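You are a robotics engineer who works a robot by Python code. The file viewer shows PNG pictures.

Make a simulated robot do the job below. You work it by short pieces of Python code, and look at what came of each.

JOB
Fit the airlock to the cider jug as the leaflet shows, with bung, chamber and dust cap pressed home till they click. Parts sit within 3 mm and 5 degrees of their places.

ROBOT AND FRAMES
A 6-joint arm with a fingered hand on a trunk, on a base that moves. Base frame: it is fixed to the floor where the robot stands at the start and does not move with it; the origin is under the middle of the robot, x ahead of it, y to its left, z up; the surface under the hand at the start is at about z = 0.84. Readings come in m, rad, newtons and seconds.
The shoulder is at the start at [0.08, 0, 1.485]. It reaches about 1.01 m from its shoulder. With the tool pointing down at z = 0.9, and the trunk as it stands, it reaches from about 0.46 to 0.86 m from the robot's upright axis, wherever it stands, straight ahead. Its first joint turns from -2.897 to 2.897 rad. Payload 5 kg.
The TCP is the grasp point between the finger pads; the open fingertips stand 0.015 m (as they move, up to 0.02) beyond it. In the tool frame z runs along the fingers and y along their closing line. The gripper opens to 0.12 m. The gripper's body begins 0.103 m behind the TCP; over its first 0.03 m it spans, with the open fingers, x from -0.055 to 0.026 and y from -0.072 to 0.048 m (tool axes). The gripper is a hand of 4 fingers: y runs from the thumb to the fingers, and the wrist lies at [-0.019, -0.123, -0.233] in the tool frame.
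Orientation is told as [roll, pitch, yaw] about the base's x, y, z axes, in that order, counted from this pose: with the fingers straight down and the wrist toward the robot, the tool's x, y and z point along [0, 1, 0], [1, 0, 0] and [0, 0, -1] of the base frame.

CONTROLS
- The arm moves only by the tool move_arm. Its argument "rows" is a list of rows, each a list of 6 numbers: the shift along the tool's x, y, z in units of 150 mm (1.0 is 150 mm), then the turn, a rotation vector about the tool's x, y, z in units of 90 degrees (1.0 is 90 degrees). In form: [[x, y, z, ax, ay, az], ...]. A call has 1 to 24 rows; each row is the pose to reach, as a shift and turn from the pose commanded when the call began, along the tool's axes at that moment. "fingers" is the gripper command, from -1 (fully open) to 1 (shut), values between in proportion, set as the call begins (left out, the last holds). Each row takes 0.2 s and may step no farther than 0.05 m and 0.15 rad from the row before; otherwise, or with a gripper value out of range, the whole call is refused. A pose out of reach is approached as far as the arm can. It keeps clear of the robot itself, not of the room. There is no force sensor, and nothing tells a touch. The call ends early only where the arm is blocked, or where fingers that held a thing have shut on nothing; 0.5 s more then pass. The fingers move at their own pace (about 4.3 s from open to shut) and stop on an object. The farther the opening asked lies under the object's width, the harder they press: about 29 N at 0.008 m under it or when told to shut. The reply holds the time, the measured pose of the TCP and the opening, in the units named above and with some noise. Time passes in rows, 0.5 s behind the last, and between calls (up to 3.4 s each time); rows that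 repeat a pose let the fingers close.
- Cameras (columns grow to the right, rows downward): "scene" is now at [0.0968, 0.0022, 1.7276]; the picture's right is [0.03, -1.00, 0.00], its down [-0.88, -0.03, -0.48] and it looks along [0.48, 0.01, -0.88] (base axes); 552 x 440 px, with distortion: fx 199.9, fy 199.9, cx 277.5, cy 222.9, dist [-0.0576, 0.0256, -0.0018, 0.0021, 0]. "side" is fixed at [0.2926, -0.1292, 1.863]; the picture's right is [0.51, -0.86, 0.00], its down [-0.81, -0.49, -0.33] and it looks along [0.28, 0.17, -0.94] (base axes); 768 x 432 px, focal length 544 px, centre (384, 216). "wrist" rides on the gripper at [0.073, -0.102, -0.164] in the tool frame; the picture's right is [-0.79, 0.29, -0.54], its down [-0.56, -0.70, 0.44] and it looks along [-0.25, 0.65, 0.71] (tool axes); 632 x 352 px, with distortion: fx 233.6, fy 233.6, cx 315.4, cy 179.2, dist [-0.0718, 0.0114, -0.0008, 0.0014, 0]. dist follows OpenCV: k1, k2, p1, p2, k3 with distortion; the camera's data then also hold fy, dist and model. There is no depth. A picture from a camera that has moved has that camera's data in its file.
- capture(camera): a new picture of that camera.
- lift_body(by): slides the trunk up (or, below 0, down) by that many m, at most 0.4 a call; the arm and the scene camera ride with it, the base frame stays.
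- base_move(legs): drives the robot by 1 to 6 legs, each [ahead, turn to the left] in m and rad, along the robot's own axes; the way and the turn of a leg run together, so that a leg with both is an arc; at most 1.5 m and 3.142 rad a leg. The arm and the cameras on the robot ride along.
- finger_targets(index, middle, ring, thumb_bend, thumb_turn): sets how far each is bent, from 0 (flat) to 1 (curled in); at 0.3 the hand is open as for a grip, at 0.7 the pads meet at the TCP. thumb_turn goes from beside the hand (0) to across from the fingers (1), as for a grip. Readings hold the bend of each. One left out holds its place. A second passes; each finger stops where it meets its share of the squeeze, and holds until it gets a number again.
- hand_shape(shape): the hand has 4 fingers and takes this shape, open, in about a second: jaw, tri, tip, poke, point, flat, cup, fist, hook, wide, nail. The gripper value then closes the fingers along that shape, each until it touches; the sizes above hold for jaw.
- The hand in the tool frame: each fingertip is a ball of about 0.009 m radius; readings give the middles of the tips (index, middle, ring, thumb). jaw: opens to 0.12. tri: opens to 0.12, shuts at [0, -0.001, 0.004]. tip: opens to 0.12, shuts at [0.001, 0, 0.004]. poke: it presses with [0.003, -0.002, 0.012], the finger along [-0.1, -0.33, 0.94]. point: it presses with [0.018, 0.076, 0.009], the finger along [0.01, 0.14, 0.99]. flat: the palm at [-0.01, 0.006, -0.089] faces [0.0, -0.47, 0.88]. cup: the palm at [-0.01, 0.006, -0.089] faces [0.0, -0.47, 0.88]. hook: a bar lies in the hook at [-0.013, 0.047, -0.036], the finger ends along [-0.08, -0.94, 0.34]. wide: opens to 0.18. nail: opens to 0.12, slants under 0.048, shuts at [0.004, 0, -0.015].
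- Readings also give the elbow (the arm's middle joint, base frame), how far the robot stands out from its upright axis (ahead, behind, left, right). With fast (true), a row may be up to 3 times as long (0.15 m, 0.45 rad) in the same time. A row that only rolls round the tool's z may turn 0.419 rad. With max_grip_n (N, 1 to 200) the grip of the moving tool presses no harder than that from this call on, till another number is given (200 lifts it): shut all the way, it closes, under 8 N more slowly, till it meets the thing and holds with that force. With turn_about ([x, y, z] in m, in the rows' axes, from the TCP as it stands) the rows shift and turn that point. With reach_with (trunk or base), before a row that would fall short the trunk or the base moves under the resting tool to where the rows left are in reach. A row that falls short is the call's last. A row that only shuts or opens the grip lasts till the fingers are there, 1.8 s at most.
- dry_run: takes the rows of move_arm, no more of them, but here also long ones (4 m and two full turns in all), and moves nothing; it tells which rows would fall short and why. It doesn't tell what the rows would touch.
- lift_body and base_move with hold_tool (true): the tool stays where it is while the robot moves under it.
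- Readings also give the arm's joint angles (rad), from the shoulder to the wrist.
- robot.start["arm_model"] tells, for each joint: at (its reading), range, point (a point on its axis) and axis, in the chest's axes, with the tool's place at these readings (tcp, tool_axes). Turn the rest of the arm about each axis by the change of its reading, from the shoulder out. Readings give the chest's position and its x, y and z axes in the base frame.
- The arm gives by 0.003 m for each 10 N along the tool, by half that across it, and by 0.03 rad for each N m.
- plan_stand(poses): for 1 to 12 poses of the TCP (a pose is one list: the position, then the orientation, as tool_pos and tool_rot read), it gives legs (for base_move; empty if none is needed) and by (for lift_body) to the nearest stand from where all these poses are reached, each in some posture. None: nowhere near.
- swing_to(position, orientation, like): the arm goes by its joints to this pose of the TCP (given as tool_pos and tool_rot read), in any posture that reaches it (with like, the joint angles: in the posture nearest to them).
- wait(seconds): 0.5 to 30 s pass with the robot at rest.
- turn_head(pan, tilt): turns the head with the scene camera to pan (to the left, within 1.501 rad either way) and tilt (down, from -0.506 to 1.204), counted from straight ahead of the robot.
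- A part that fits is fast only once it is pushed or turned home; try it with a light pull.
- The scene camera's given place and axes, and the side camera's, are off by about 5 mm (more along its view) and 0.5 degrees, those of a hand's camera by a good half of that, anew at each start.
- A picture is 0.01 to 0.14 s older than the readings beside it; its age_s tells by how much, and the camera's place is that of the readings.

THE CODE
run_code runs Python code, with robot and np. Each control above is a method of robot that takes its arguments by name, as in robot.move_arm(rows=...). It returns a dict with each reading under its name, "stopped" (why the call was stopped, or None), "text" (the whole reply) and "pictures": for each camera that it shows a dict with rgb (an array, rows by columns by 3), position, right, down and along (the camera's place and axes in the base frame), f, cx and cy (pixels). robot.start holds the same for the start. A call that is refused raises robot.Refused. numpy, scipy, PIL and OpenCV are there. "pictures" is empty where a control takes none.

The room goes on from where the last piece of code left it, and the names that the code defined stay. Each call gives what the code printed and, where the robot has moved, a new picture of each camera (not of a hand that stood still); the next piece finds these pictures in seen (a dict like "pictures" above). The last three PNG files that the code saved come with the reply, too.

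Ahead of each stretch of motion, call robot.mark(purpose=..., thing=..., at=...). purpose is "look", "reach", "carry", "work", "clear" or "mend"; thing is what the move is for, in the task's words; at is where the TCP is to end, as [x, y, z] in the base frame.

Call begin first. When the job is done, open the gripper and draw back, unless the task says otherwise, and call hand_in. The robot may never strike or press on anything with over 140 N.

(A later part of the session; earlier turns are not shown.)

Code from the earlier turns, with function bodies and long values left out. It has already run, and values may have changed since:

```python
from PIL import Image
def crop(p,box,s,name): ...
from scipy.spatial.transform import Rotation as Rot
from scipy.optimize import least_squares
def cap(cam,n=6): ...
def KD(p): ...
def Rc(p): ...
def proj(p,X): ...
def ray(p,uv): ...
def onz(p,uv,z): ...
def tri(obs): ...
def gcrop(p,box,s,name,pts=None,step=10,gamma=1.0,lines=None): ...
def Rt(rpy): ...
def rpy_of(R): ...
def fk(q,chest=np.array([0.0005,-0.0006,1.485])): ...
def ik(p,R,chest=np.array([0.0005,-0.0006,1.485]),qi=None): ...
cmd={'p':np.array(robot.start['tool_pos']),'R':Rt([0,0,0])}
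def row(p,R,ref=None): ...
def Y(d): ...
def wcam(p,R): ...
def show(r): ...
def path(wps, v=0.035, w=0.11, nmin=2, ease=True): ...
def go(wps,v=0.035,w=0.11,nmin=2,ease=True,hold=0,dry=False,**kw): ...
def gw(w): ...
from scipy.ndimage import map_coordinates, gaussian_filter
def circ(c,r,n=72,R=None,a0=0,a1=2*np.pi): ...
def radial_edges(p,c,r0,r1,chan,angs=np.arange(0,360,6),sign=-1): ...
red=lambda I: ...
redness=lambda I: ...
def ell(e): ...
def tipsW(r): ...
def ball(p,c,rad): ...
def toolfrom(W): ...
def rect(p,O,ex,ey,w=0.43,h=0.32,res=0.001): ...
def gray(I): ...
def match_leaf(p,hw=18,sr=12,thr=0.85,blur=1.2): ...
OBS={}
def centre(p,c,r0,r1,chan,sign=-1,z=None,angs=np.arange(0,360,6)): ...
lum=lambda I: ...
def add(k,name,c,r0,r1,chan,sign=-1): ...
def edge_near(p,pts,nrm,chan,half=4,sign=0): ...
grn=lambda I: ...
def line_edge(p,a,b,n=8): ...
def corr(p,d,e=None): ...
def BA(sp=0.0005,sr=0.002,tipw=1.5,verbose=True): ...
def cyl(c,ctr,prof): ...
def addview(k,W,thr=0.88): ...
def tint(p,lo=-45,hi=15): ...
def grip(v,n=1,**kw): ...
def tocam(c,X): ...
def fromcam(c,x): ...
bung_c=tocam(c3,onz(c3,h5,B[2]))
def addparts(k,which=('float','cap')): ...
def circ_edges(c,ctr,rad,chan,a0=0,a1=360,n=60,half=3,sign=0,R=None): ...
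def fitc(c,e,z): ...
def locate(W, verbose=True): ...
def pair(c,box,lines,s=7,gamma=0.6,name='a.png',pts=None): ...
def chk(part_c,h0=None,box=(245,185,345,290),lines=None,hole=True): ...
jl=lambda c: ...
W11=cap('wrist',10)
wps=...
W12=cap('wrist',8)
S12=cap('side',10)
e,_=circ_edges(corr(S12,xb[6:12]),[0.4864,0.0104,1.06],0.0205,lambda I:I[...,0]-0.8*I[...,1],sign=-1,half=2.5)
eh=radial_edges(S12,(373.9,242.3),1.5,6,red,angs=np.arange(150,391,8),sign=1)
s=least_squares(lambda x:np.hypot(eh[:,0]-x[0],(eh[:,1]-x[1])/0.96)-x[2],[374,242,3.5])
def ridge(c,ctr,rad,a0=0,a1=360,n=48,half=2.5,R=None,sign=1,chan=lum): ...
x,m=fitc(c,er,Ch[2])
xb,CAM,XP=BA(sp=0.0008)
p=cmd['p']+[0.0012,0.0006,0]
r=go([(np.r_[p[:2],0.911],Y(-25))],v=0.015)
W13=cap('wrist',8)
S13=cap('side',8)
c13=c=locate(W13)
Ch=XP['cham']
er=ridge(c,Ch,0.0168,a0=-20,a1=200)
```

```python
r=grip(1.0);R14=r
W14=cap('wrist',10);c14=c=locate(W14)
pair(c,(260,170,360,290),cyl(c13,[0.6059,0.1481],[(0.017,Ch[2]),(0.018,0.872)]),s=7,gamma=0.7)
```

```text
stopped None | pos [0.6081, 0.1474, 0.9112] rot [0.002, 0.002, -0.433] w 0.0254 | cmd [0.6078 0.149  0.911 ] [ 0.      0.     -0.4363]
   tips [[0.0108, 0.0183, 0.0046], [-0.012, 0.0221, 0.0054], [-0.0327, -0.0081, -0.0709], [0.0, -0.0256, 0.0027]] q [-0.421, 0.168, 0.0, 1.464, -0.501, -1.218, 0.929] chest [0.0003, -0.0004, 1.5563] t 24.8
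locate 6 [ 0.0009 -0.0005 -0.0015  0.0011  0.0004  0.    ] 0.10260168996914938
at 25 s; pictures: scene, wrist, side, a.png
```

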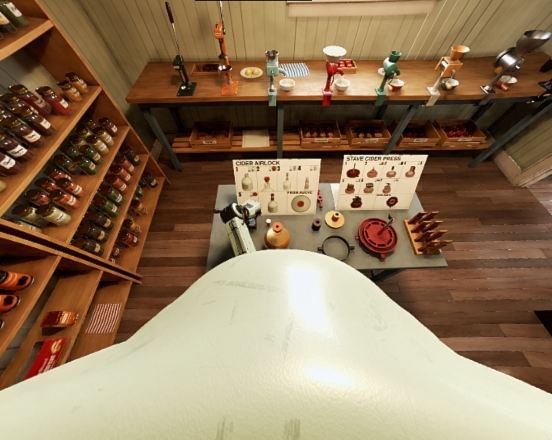

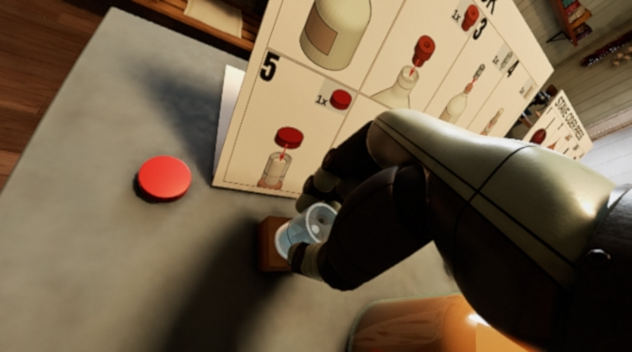

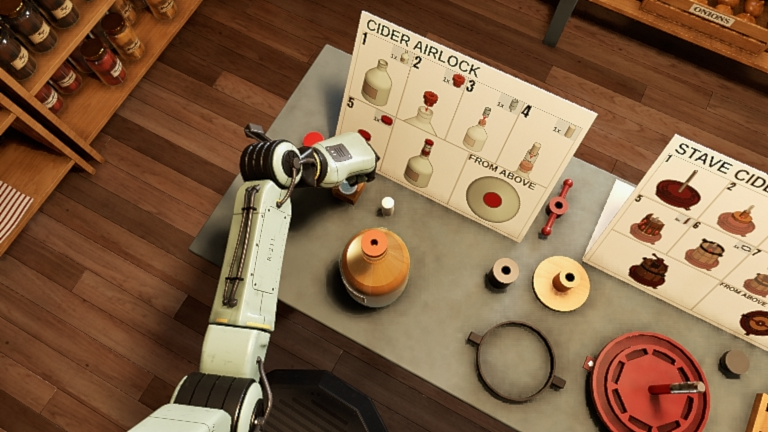

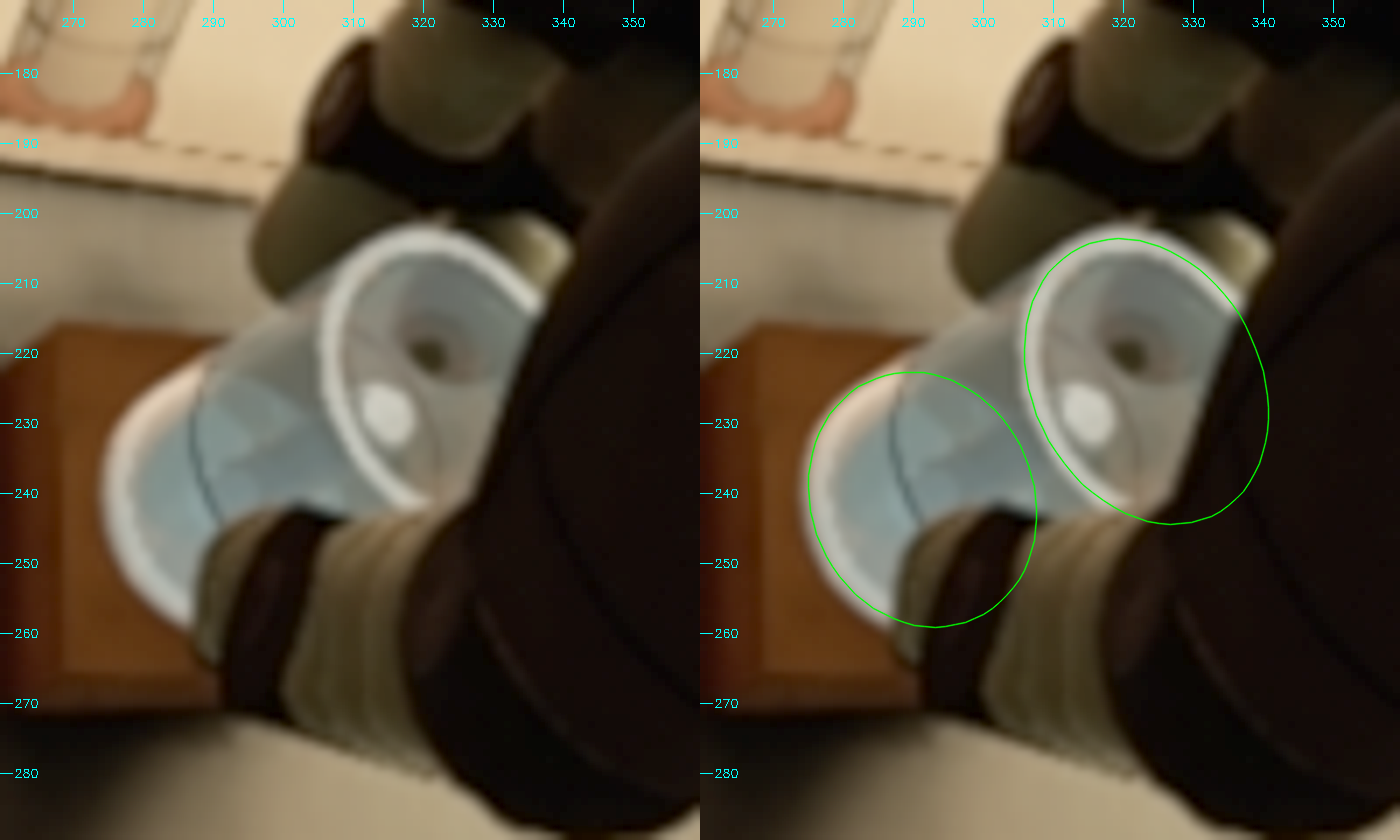

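```python
def frame_of(ax):
    ax=np.array(ax)/np.linalg.norm(ax);return Rot.align_vectors([ax],[[0,0,1]])[0].as_matrix()
def dist_curve(e,uv):
    a=uv[:-1];d=uv[1:]-a;t=np.clip(((e[:,None]-a)*d).sum(2)/(d*d).sum(1),0,1);D=e[:,None]-a-t[...,None]*d;n=np.linalg.norm(D,axis=2);i=n.argmin(1);k=np.arange(len(e))
    return n[k,i]*np.sign(d[i,0]*D[k,i,1]-d[i,1]*D[k,i,0])
def vis(e,grasp=True):
    ok=e[:,0]<333-(e[:,1]-215)*0.33
    if grasp: ok&=~((e[:,1]>239)&(e[:,0]>292))&~((e[:,1]>243)&(e[:,0]>284))
    return e[ok]
def cham_feats(c,top,ax,M,grasp=True):
    R=frame_of(ax);ax=R[:,2]
    f={}
    f['rim']=vis(ridge(c,top,M['rr'],R=R,n=60),grasp)
    e,st=circ_edges(c,top-ax*M['hb'],M['rb'],lambda I:I[...,2],R=R,n=72,half=3.5,sign=0);cb=proj(c,top-ax*M['hb'])[0];dr=cb-proj(c,top)[0];dr/=np.linalg.norm(dr)
    f['bot']=vis(e[((e-cb)@dr>2)&(st>3)],grasp)
    e=ridge(c,top-ax*M['hl'],M['rl'],R=R,n=72,sign=-1);cl=proj(c,top-ax*M['hl'])[0]
    f['line']=vis(e[(e-cl)@dr>7],grasp)
    t=proj(c,top-ax*M['ht'])[0];f['tube']=centre(c,t,2,5.5,lum)[0]
    return f
def cham_res(c,top,ax,M,f):
    R=frame_of(ax);ax=R[:,2]
    return np.r_[dist_curve(f['rim'],proj(c,circ(top,M['rr'],R=R))),dist_curve(f['bot'],proj(c,circ(top-ax*M['hb'],M['rb'],R=R))),dist_curve(f['line'],proj(c,circ(top-ax*M['hl'],M['rl'],R=R))),2*(proj(c,top-ax*M['ht'])[0]-f['tube'])]
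M=dict(rr=0.017,hb=0.0557,rb=0.018,hl=0.031,rl=0.018,ht=0.014)
top0=np.array([0.6059,0.1481,Ch[2]]);Z=np.array([0,0,1.])
fs=[(c_,cham_feats(c_,top0,Z,M,False)) for c_ in(CAM['W12'],c13)]
def ff(x):
    M_=dict(zip(M,x[:6]));return np.concatenate([cham_res(c_,top0+np.r_[x[6+2*i:8+2*i],0],Z,M_,f) for i,(c_,f) in enumerate(fs)])
s=least_squares(ff,np.r_[list(M.values()),np.zeros(4)],loss='cauchy',f_scale=0.3,x_scale=0.001);M=dict(zip(M,s.x[:6]));print(M,s.x[6:],np.median(np.abs(s.fun)))
def fit_cham(c,top,ax,grasp=True,zs=0.0007,draw=True):
    z0=top[2]
    for it in range(3):
        f=cham_feats(c,top,ax,M,grasp)
        s=least_squares(lambda x:np.r_[cham_res(c,x[:3],[x[3],x[4],1],M,f),[(x[2]-z0)/zs*0.15]*8],np.r_[top,ax[0]/ax[2],ax[1]/ax[2]],loss='cauchy',f_scale=0.3,x_scale=[.001]*3+[.02]*2)
        top=s.x[:3];ax=np.r_[s.x[3:],1];ax/=np.linalg.norm(ax)
    print('top',top,'axis',ax,'tilt',np.degrees(np.arccos(ax[2])).round(2),'bottom',top-ax*M['hb'],'res',np.median(np.abs(s.fun)).round(3))
    R=frame_of(ax)
    if draw: pair(c,(255,180,350,280),[proj(c,circ(top-ax*h,r_,R=R)) for h,r_ in((0,M['rr']),(M['hb'],M['rb']),(M['hl'],M['rl']))],s=7.5,gamma=0.7,pts=np.vstack(list(f.values())))
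    return top,ax
fit_cham(c13,top0,Z,True,draw=False)
top14,ax14=fit_cham(c14,top0,np.array([0.03,0,1.]))
Image.fromarray(np.hstack([gcrop(W,(250,200,330,285),8,'b.png',gamma=0.5) for W in(W13,W14)])).save('b.png')
S14=cap('side',8)
Image.fromarray(np.hstack([gcrop(W,(320,165,375,215),12,'c.png',gamma=0.6) for W in(S13,S14)])).save('c.png')
```

```text
{'rr': np.float64(0.01691995383387547), 'hb': np.float64(0.053710384948119735), 'rb': np.float64(0.01861031758201335), 'hl': np.float64(0.02994523236494012), 'rl': np.float64(0.018165086294345253), 'ht': np.float64(0.013996184639458164)} [0.     0.0003 0.0001 0.0002] 0.10653105859562181
top [0.606  0.1483 0.9277] axis [-0.0042 -0.0014  1.    ] tilt 0.25 bottom [0.6063 0.1484 0.874 ] res 0.077
top [0.6056 0.1482 0.9283] axis [ 0.0278 -0.023   0.9993] tilt 2.07 bottom [0.6041 0.1494 0.8746] res 0.121
at 25 s; pictures: a.png, b.png, c.png
```

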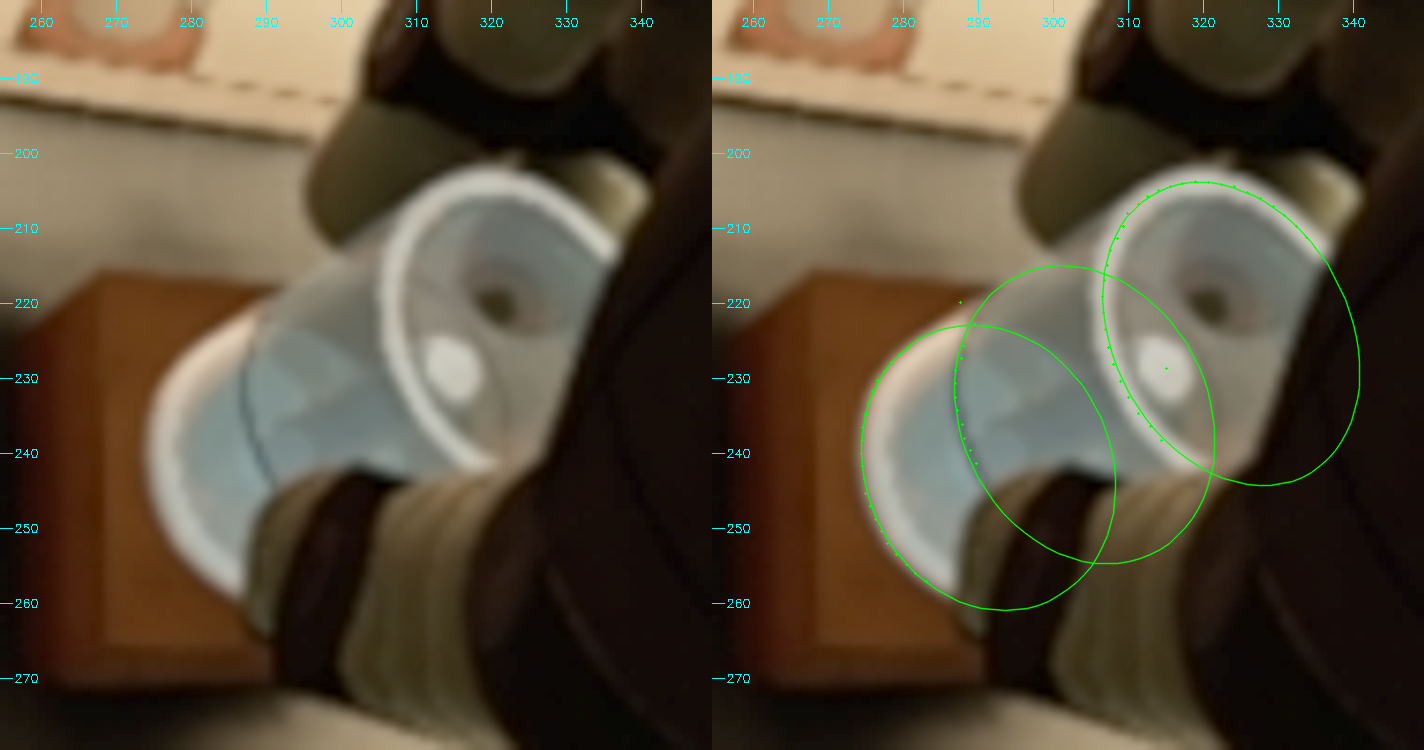

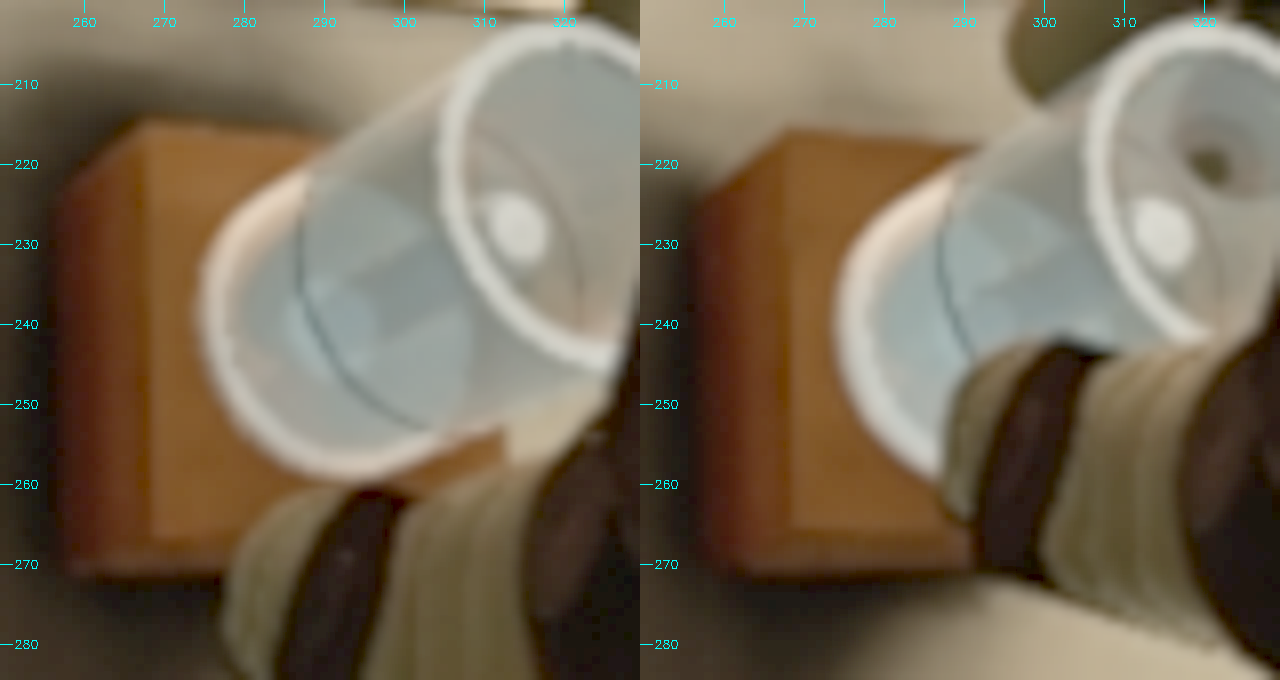

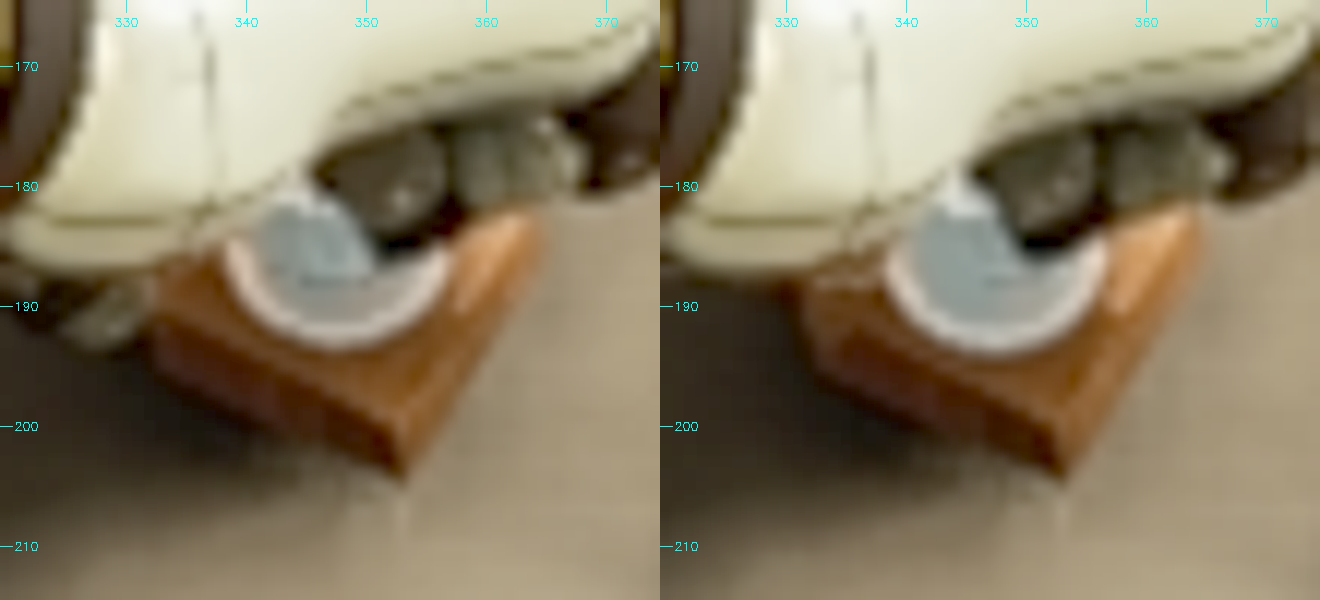

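```python
def right_about(ax,pivot):
    Rr=frame_of(ax).T
    return pivot+Rr@(cmd['p']-pivot),Rr@cmd['R']
robot.mark(purpose='carry',thing='chamber',at=[0.487,0.012,1.10])
p,R=right_about(ax14,top14-ax14*0.04)
r=go([(p+[0,0,0.008],R),(p+[0,0,0.05],R)],v=0.012);R15=r
W15=cap('wrist',10);S15=cap('side',10);c15=c=locate(W15)
top15,ax15=fit_cham(c,fromcam(c,tocam(c14,top14)),Rc(c).T@Rc(c14)@ax14)
cs=corr(S15,xb[6:12]);Rx=frame_of(ax15)
pair(cs,(320,160,375,215),[proj(cs,circ(top15-ax15*h,r_,R=Rx)) for h,r_ in((0.055,0.018),(0.075,0.005))],s=12,name='b.png')
```

```text
stopped None | pos [0.6066, 0.1501, 0.9614] rot [-0.008, -0.027, -0.433] w 0.025 | cmd [0.6072 0.1495 0.9611] [-0.0091 -0.0349 -0.4362]
   tips [[0.012, 0.017, 0.0034], [-0.012, 0.0221, 0.0054], [-0.0335, -0.0055, -0.0779], [0.0011, -0.0237, 0.0034]] q [-0.44, 0.161, 0.0, 1.611, -0.52, -1.335, 0.878] chest [0.0004, -0.0004, 1.5563] t 26.5
locate 7 [ 0.0011 -0.0002 -0.0004 -0.001   0.0001  0.0008] 0.17910074141608176
code8:14: RuntimeWarning: invalid value encountered in scalar divide
  x=(rr[lo:hi]*w).sum()/w.sum();out.append((c[0]+x*np.cos(a),c[1]+x*np.sin(a)))
Traceback (most recent call last):
  File "code29", line 9, in <module>
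    top15,ax15=fit_cham(c,fromcam(c,tocam(c14,top14)),Rc(c).T@Rc(c14)@ax14)
               ~~~~~~~~^^^^^^^^^^^^^^^^^^^^^^^^^^^^^^^^^^^^^^^^^^^^^^^^^^^^
  File "code28", line 34, in fit_cham
    s=least_squares(lambda x:np.r_[cham_res(c,x[:3],[x[3],x[4],1],M,f),[(x[2]-z0)/zs*0.15]*8],np.r_[top,ax[0]/ax[2],ax[1]/ax[2]],loss='cauchy',f_scale=0.3,x_scale=[.001]*3+[.02]*2)
ValueError: Residuals are not finite in the initial point.
at 26 s; pictures: scene, wrist, side
```

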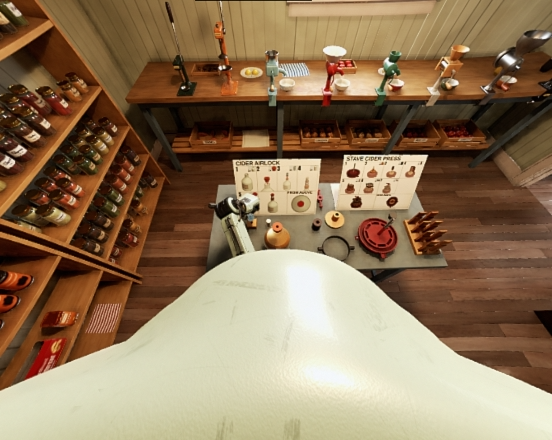

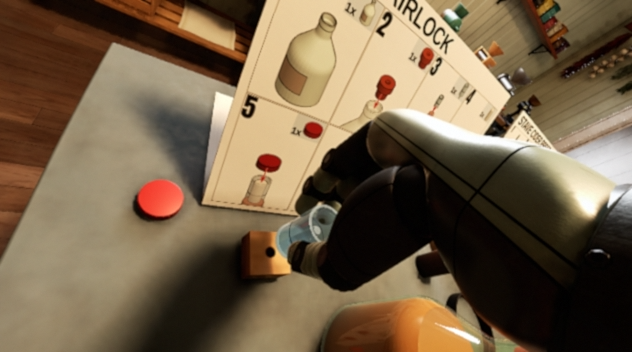

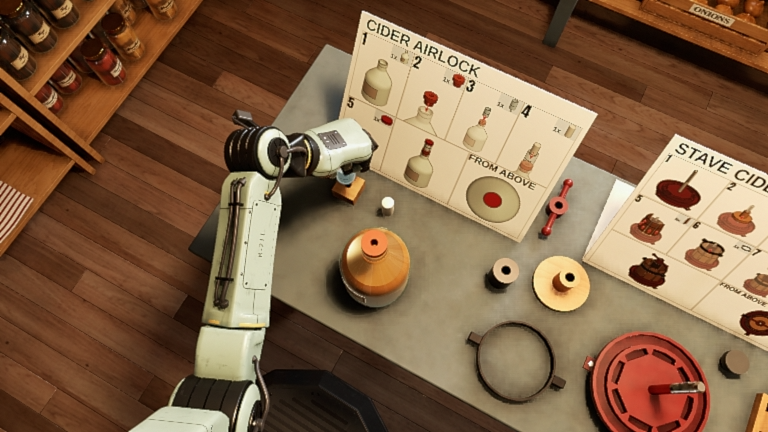

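```python
def blob(c,t,rad=3.6,sr=4):
    I=lum(c['rgbf']);best=None
    a=np.linspace(0,2*np.pi,24,endpoint=False)
    def sc(u,v):
        f=lambda r_:map_coordinates(I,[v+r_*np.sin(a)*1.1,u+r_*np.cos(a)*0.95],order=1)
        return np.percentile(f(rad-1.2)-f(rad+1.4),35)
    g=[(sc(t[0]+du,t[1]+dv),t[0]+du,t[1]+dv) for du in np.arange(-sr,sr+.1,0.5) for dv in np.arange(-sr,sr+.1,0.5)]
    _,u,v=max(g)
    e=radial_edges(c,(u,v),2,5.8,lum);e=e[np.isfinite(e).all(1)]
    return np.array(ell(e)[0])
_cf=cham_feats
def cham_feats(c,top,ax,M,grasp=True):
    R=frame_of(ax);ax=R[:,2];f={}
    f['rim']=vis(ridge(c,top,M['rr'],R=R,n=60),grasp)
    e,st=circ_edges(c,top-ax*M['hb'],M['rb'],lambda I:I[...,2],R=R,n=72,half=3.5,sign=-1);cb=proj(c,top-ax*M['hb'])[0];dr=cb-proj(c,top)[0];dr/=np.linalg.norm(dr)
    f['bot']=vis(e[((e-cb)@dr>2)&(st>3)],grasp)
    e=ridge(c,top-ax*M['hl'],M['rl'],R=R,n=72,sign=-1);cl=proj(c,top-ax*M['hl'])[0]
    f['line']=vis(e[(e-cl)@dr>7],grasp)
    f['tube']=blob(c,proj(c,top-ax*M['ht'])[0]);return f
c=c15
top15,ax15=fit_cham(c,fromcam(c,tocam(c14,top14)),Rc(c).T@Rc(c14)@ax14)
cs=corr(S15,xb[6:12]);Rx=frame_of(ax15)
pair(cs,(320,160,375,215),[proj(cs,circ(top15-ax15*h,r_,R=Rx)) for h,r_ in((0.055,0.018),(0.075,0.005))],s=12,name='b.png')
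Image.fromarray(np.hstack([gcrop(W,(260,190,345,275),8,'c.png',gamma=0.7) for W in(W14,W15)])).save('c.png')
```

```text
top [0.6032 0.1467 0.9779] axis [-0.0311 -0.0226  0.9993] tilt 2.2 bottom [0.6049 0.1479 0.9242] res 0.099
at 26 s; pictures: a.png, b.png, c.png
```

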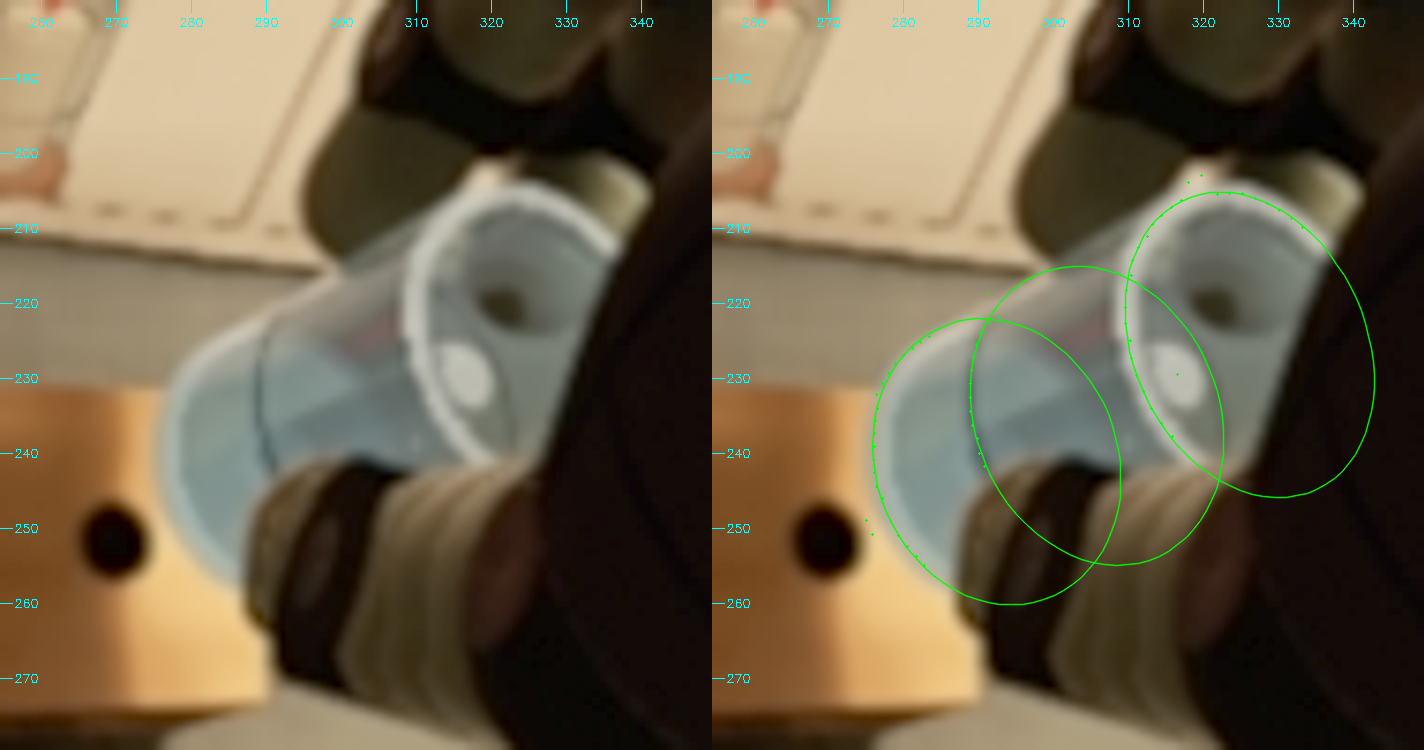

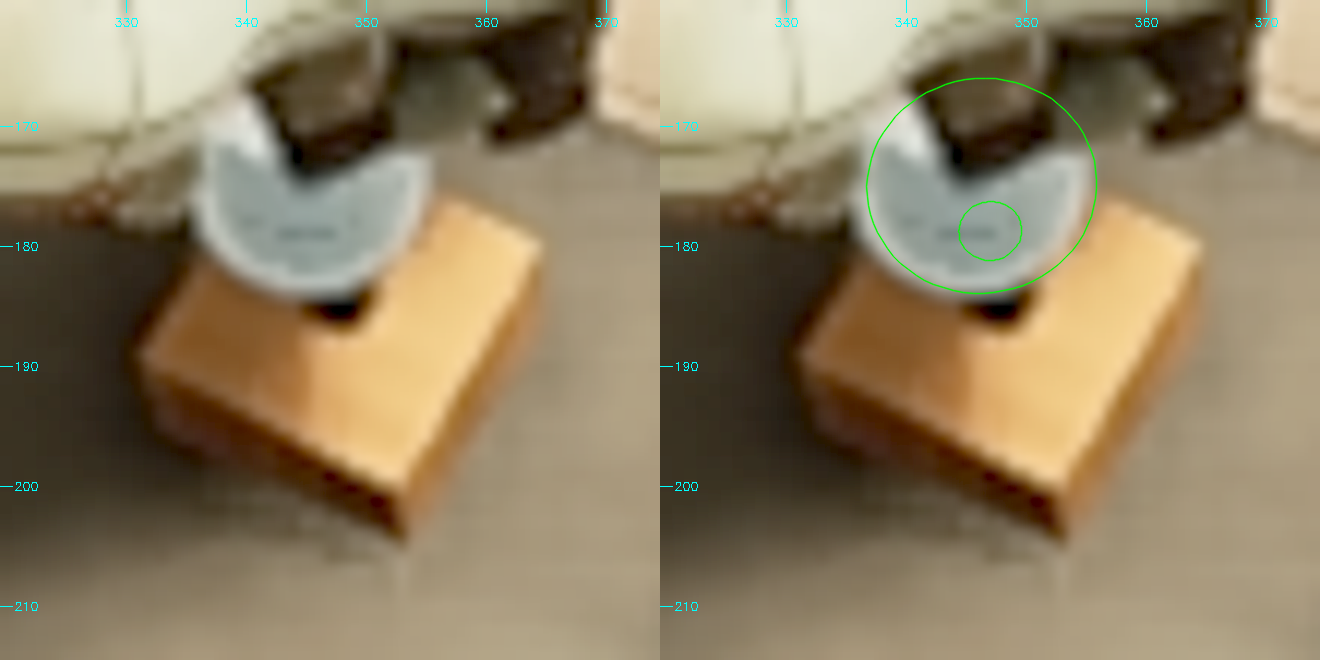

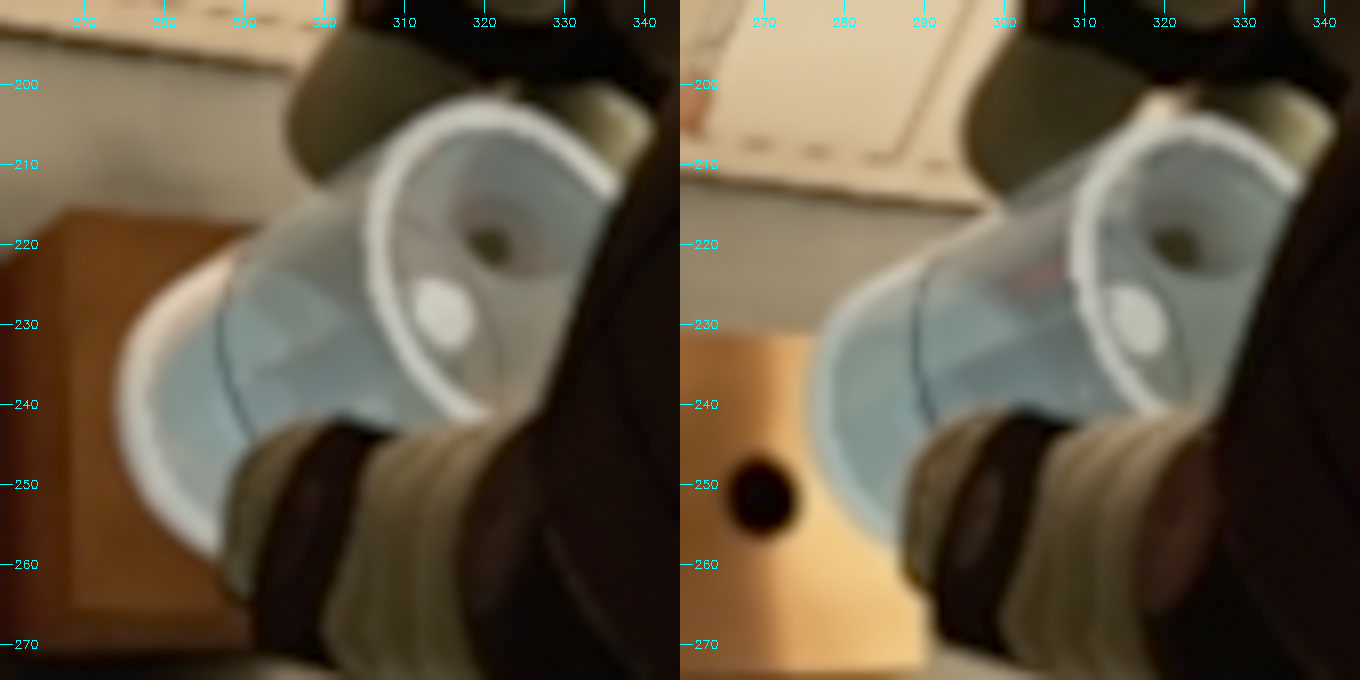

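```python
cs13=corr(S13,xb[6:12]);cs14=corr(S14,xb[6:12]);cs15=corr(S15,xb[6:12])
blue=lambda I:I[...,2]
def side_bot(cs,top,ax):
    b=top-ax*M['hb']
    e,st=circ_edges(cs,b,0.0183,blue,R=frame_of(ax),n=72,half=3,sign=-1);cb=proj(cs,b)[0]
    e=e[(e[:,1]>cb[1]+1.0)];x,m=fitc(cs,e,b[2]);print('side bottom',x,'vs',b,(x[:2]-b[:2])*1000,m);return e
top13=top0+[0.0001,0.0002,0]
e13=side_bot(cs13,top13,Z);e14=side_bot(cs14,top14,ax14);e15=side_bot(cs15,top15,ax15)
Image.fromarray(np.hstack([gcrop(W,(330,165,362,200),15,'b.png',gamma=0.8,pts=e,step=5) for W,e in((S13,e13),(S14,e14),(S15,e15))])).save('b.png')
def stretch(p,box):
    I=p['rgbf'].copy();x0,y0,x1,y1=box;s=I[y0:y1,x0:x1].reshape(-1,3);lo=np.percentile(s,25,0);hi=np.percentile(s,99.5,0)
    return np.clip((I-lo)/(hi-lo)*255,0,255).astype(np.uint8)
box=(268,200,328,265)
Image.fromarray(np.hstack([gcrop(stretch(W,box),box,12,'a.png',step=5) for W in(W13,W15)])).save('a.png')
for W in(W13,W14,W15): print(W['rgbf'][239,270:283].T.round())
```

```text
side bottom [0.6058 0.149  0.0187] vs [0.606  0.1483 0.874 ] [-0.1882  0.685 ] 7.961719186865002e-05
side bottom [0.6038 0.1485 0.0181] vs [0.6041 0.1494 0.8746] [-0.2909 -0.9143] 8.436326269371797e-05
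side bottom [0.6033 0.149  0.018 ] vs [0.6049 0.1479 0.9242] [-1.5923  1.0881] 0.00010680331700239735
[[ 70.  70.  69.  72.  87. 111. 143. 150. 126. 108.  95.  88.  85.]
 [ 34.  34.  33.  38.  58.  89. 127. 138. 114. 100.  93.  92.  93.]
 [ 10.   8.   8.  14.  35.  68. 107. 119.  96.  84.  81.  82.  84.]]
[[ 74.  74.  72.  73.  97. 136. 163. 163. 137. 120. 107. 100.  99.]
 [ 37.  36.  35.  40.  70. 119. 153. 158. 134. 120. 114. 114. 115.]
 [ 11.  10.   9.  16.  49. 100. 136. 141. 119. 108. 105. 107. 110.]]
[[146. 168. 189. 201. 197. 174. 152. 145. 135. 109. 101. 105. 105.]
 [ 84. 103. 124. 140. 149. 144. 144. 151. 149. 124. 117. 121. 122.]
 [ 34.  46.  60.  74.  89. 101. 117. 135. 136. 113. 106. 109. 111.]]
at 26 s; pictures: b.png, a.png
```

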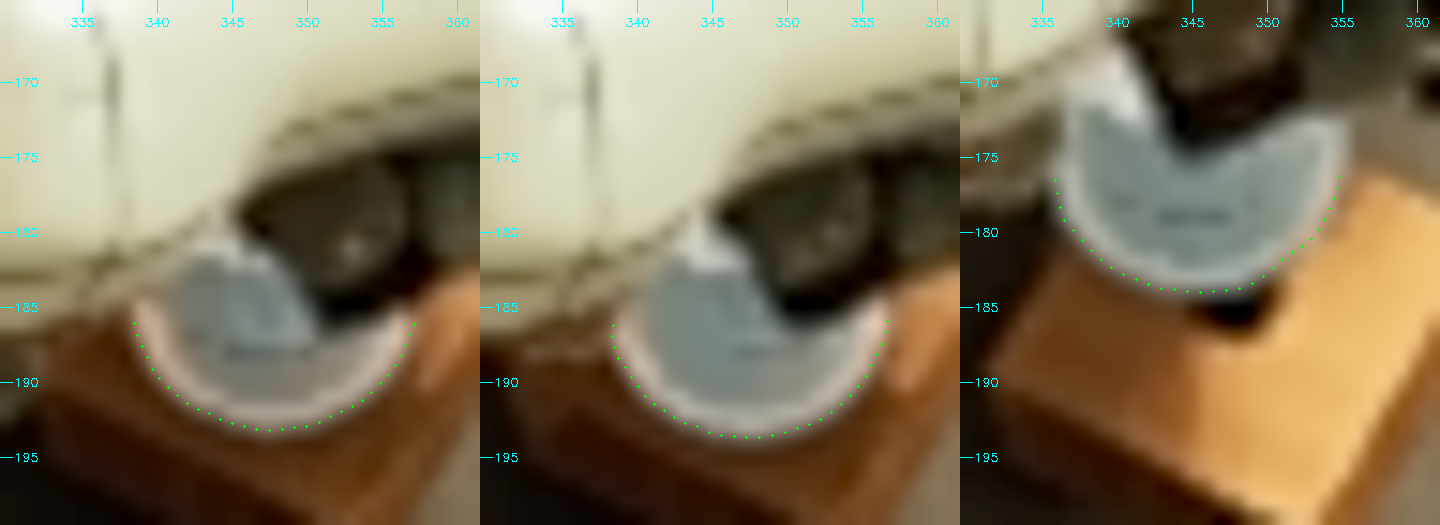

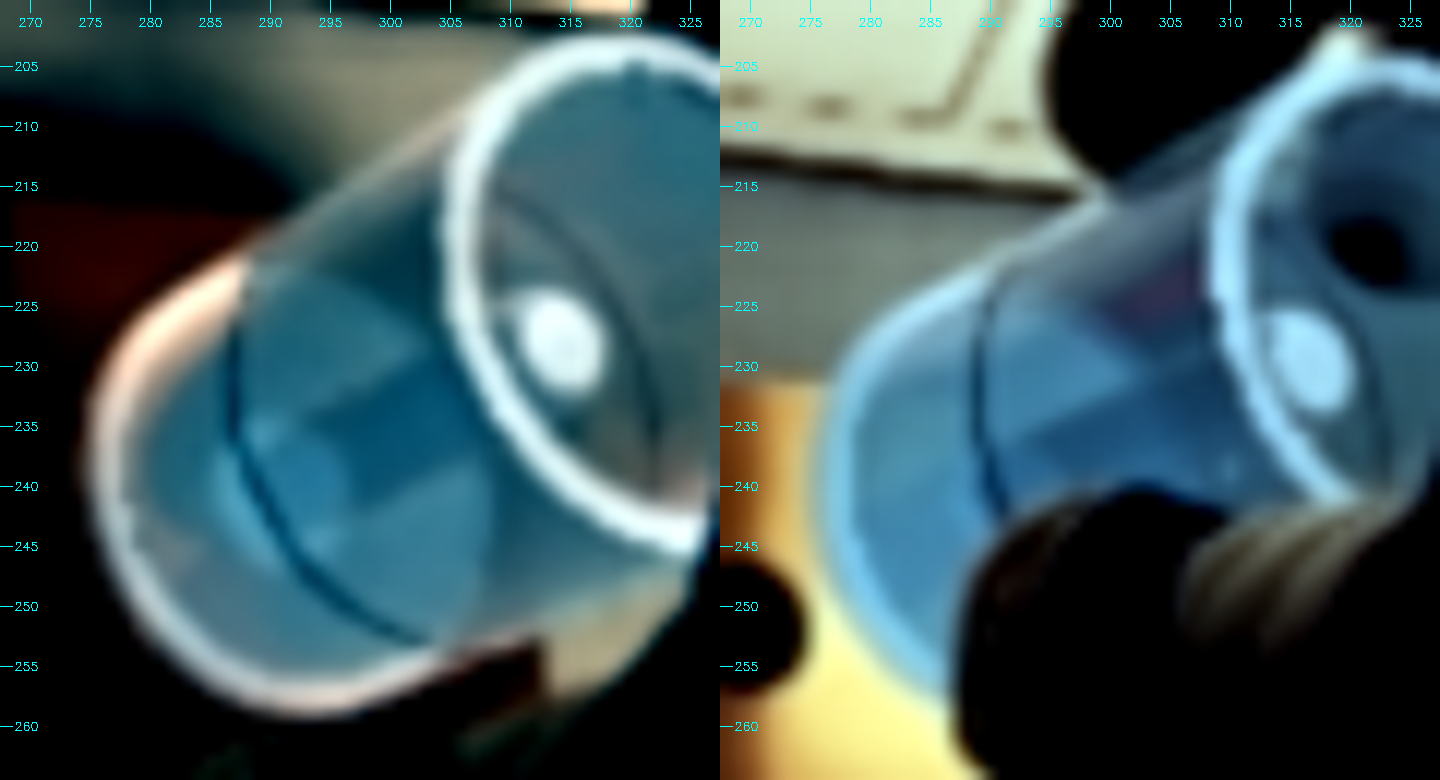

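```python
def cham_feats(c,top,ax,M,grasp=True):
    R=frame_of(ax);ax=R[:,2];f={}
    f['rim']=vis(ridge(c,top,M['rr'],R=R,n=60,chan=blue),grasp)
    e=ridge(c,top-ax*M['hb'],M['rb'],R=R,n=72,chan=blue);cb=proj(c,top-ax*M['hb'])[0];dr=cb-proj(c,top)[0];dr/=np.linalg.norm(dr)
    f['bot']=vis(e[((e-cb)@dr>3)],grasp)
    e=ridge(c,top-ax*M['hl'],M['rl'],R=R,n=72,sign=-1);cl=proj(c,top-ax*M['hl'])[0]
    f['line']=vis(e[(e-cl)@dr>7],grasp)
    f['tube']=blob(c,proj(c,top-ax*M['ht'])[0]);return f
M['rb']=0.017;M['hb']=0.053
fs=[(c_,cham_feats(c_,top13,Z,M,False)) for c_ in(CAM['W12'],c13)]
s=least_squares(ff,np.r_[list(M.values()),np.zeros(4)],loss='cauchy',f_scale=0.3,x_scale=0.001);M=dict(zip(M,s.x[:6]));print(s.x,np.median(np.abs(s.fun)))
fit_cham(c13,top13,Z,True,draw=False);fit_cham(c14,top14,ax14,draw=False)
top15,ax15=fit_cham(c15,top15,ax15,draw=False)
ch_c=tocam(c15,top15);chax_c=Rc(c15)@ax15
H=XP['hole'].copy()
def aim(c,pt,ax,target,dyaw=0):
    # command that brings point pt (axis ax) to target, upright
    Rr=Rot.from_rotvec([0,0,np.radians(dyaw)]).as_matrix()@frame_of(ax).T
    return np.array(target)+Rr@(cmd['p']-pt),Rr@cmd['R']
p,R=aim(c15,top15,ax15,H+[0,0,0.056+0.036],dyaw=10);print(p,rpy_of(R))
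p1,R1_=aim(c15,top15,ax15,top15)
wps=[((0.595,0.14,1.07),R1_),((0.55,0.085,1.15),R),((p[0]+0.006,p[1]+0.006,1.155),R),(p,R)]
go(wps,dry=True)
```

```text
[0.0169 0.0532 0.0173 0.0296 0.0183 0.014  0.0001 0.0003 0.0001 0.0003] 0.10784206016045875
top [0.606  0.1483 0.9278] axis [-0.0029 -0.0025  1.    ] tilt 0.22 bottom [0.6062 0.1485 0.8746] res 0.082
top [0.6055 0.1483 0.9285] axis [ 0.0185 -0.0168  0.9997] tilt 1.43 bottom [0.6045 0.1492 0.8754] res 0.111
top [0.6032 0.1466 0.9777] axis [-0.0297 -0.0254  0.9992] tilt 2.24 bottom [0.6048 0.148  0.9246] res 0.098
[0.4885 0.0144 1.1368] [-0.0448 -0.0187 -0.2607]
12 every row is in reach
fingertips at the last pose, as now bent (base frame): [[0.508, 0.022, 1.132], [0.506, -0.003, 1.132], [0.474, -0.012, 1.216], [0.465, 0.022, 1.133]]
at 26 s; pictures: scene, wrist, side
```

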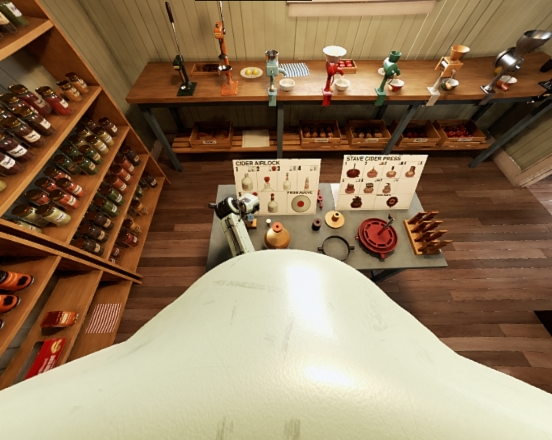

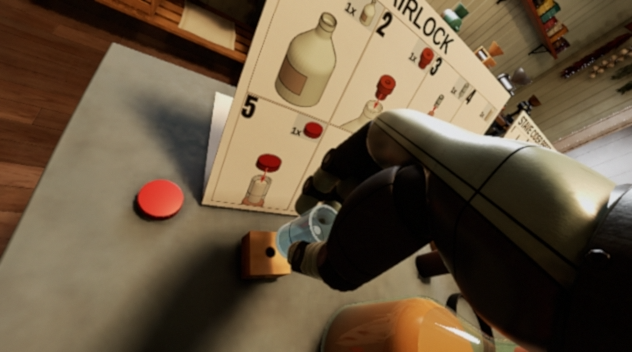

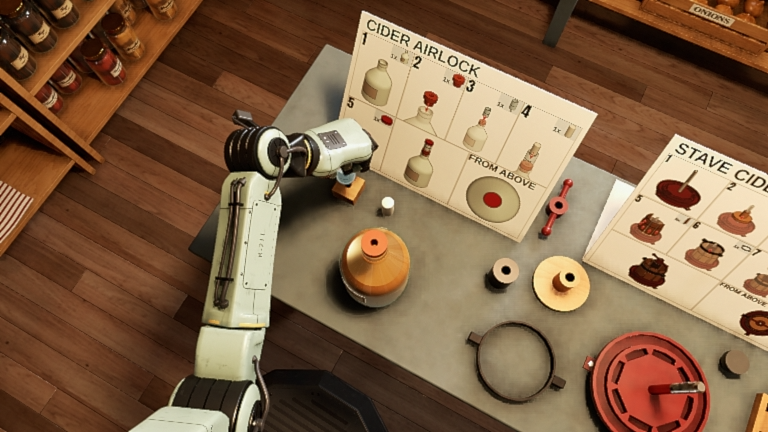

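```python
r=go(wps,v=0.025);R16=r
W16=cap('wrist',10);S16=cap('side',8);c16=c=locate(W16)
top16,ax16=fit_cham(c,fromcam(c,ch_c),Rc(c).T@chax_c)
print('rigid',fromcam(c,ch_c),Rc(c).T@chax_c,'hole',H)
pair(c,(250,195,330,275),cyl(c,H,[(0.0205,H[2]),(0.0058,H[2])]),s=9,name='b.png',gamma=0.8)
```

```text
stopped None | pos [0.4871, 0.0146, 1.1365] rot [-0.042, -0.02, -0.261] w 0.0252 | cmd [0.4885 0.0144 1.1368] [-0.0448 -0.0187 -0.2607]
   tips [[0.0114, 0.0162, 0.0038], [-0.012, 0.0221, 0.0054], [-0.0332, -0.0039, -0.078], [0.0, -0.0244, 0.0027]] q [-0.134, -0.042, 0.0, 2.419, -0.278, -1.752, 0.243] chest [0.0, -0.0005, 1.5563] t 30.2
locate 20 [-0.0008 -0.0001  0.0001 -0.0003  0.0006 -0.0001] 0.08319586701565397
top [0.4846 0.0093 1.1545] axis [-0.0203 -0.0096  0.9997] tilt 1.29 bottom [0.4856 0.0098 1.1014] res 0.096
rigid [0.4853 0.0101 1.1542] [-0.0079  0.0008  1.    ] hole [0.4855 0.0113 1.0616]
at 30 s; pictures: scene, wrist, side, a.png, b.png
```

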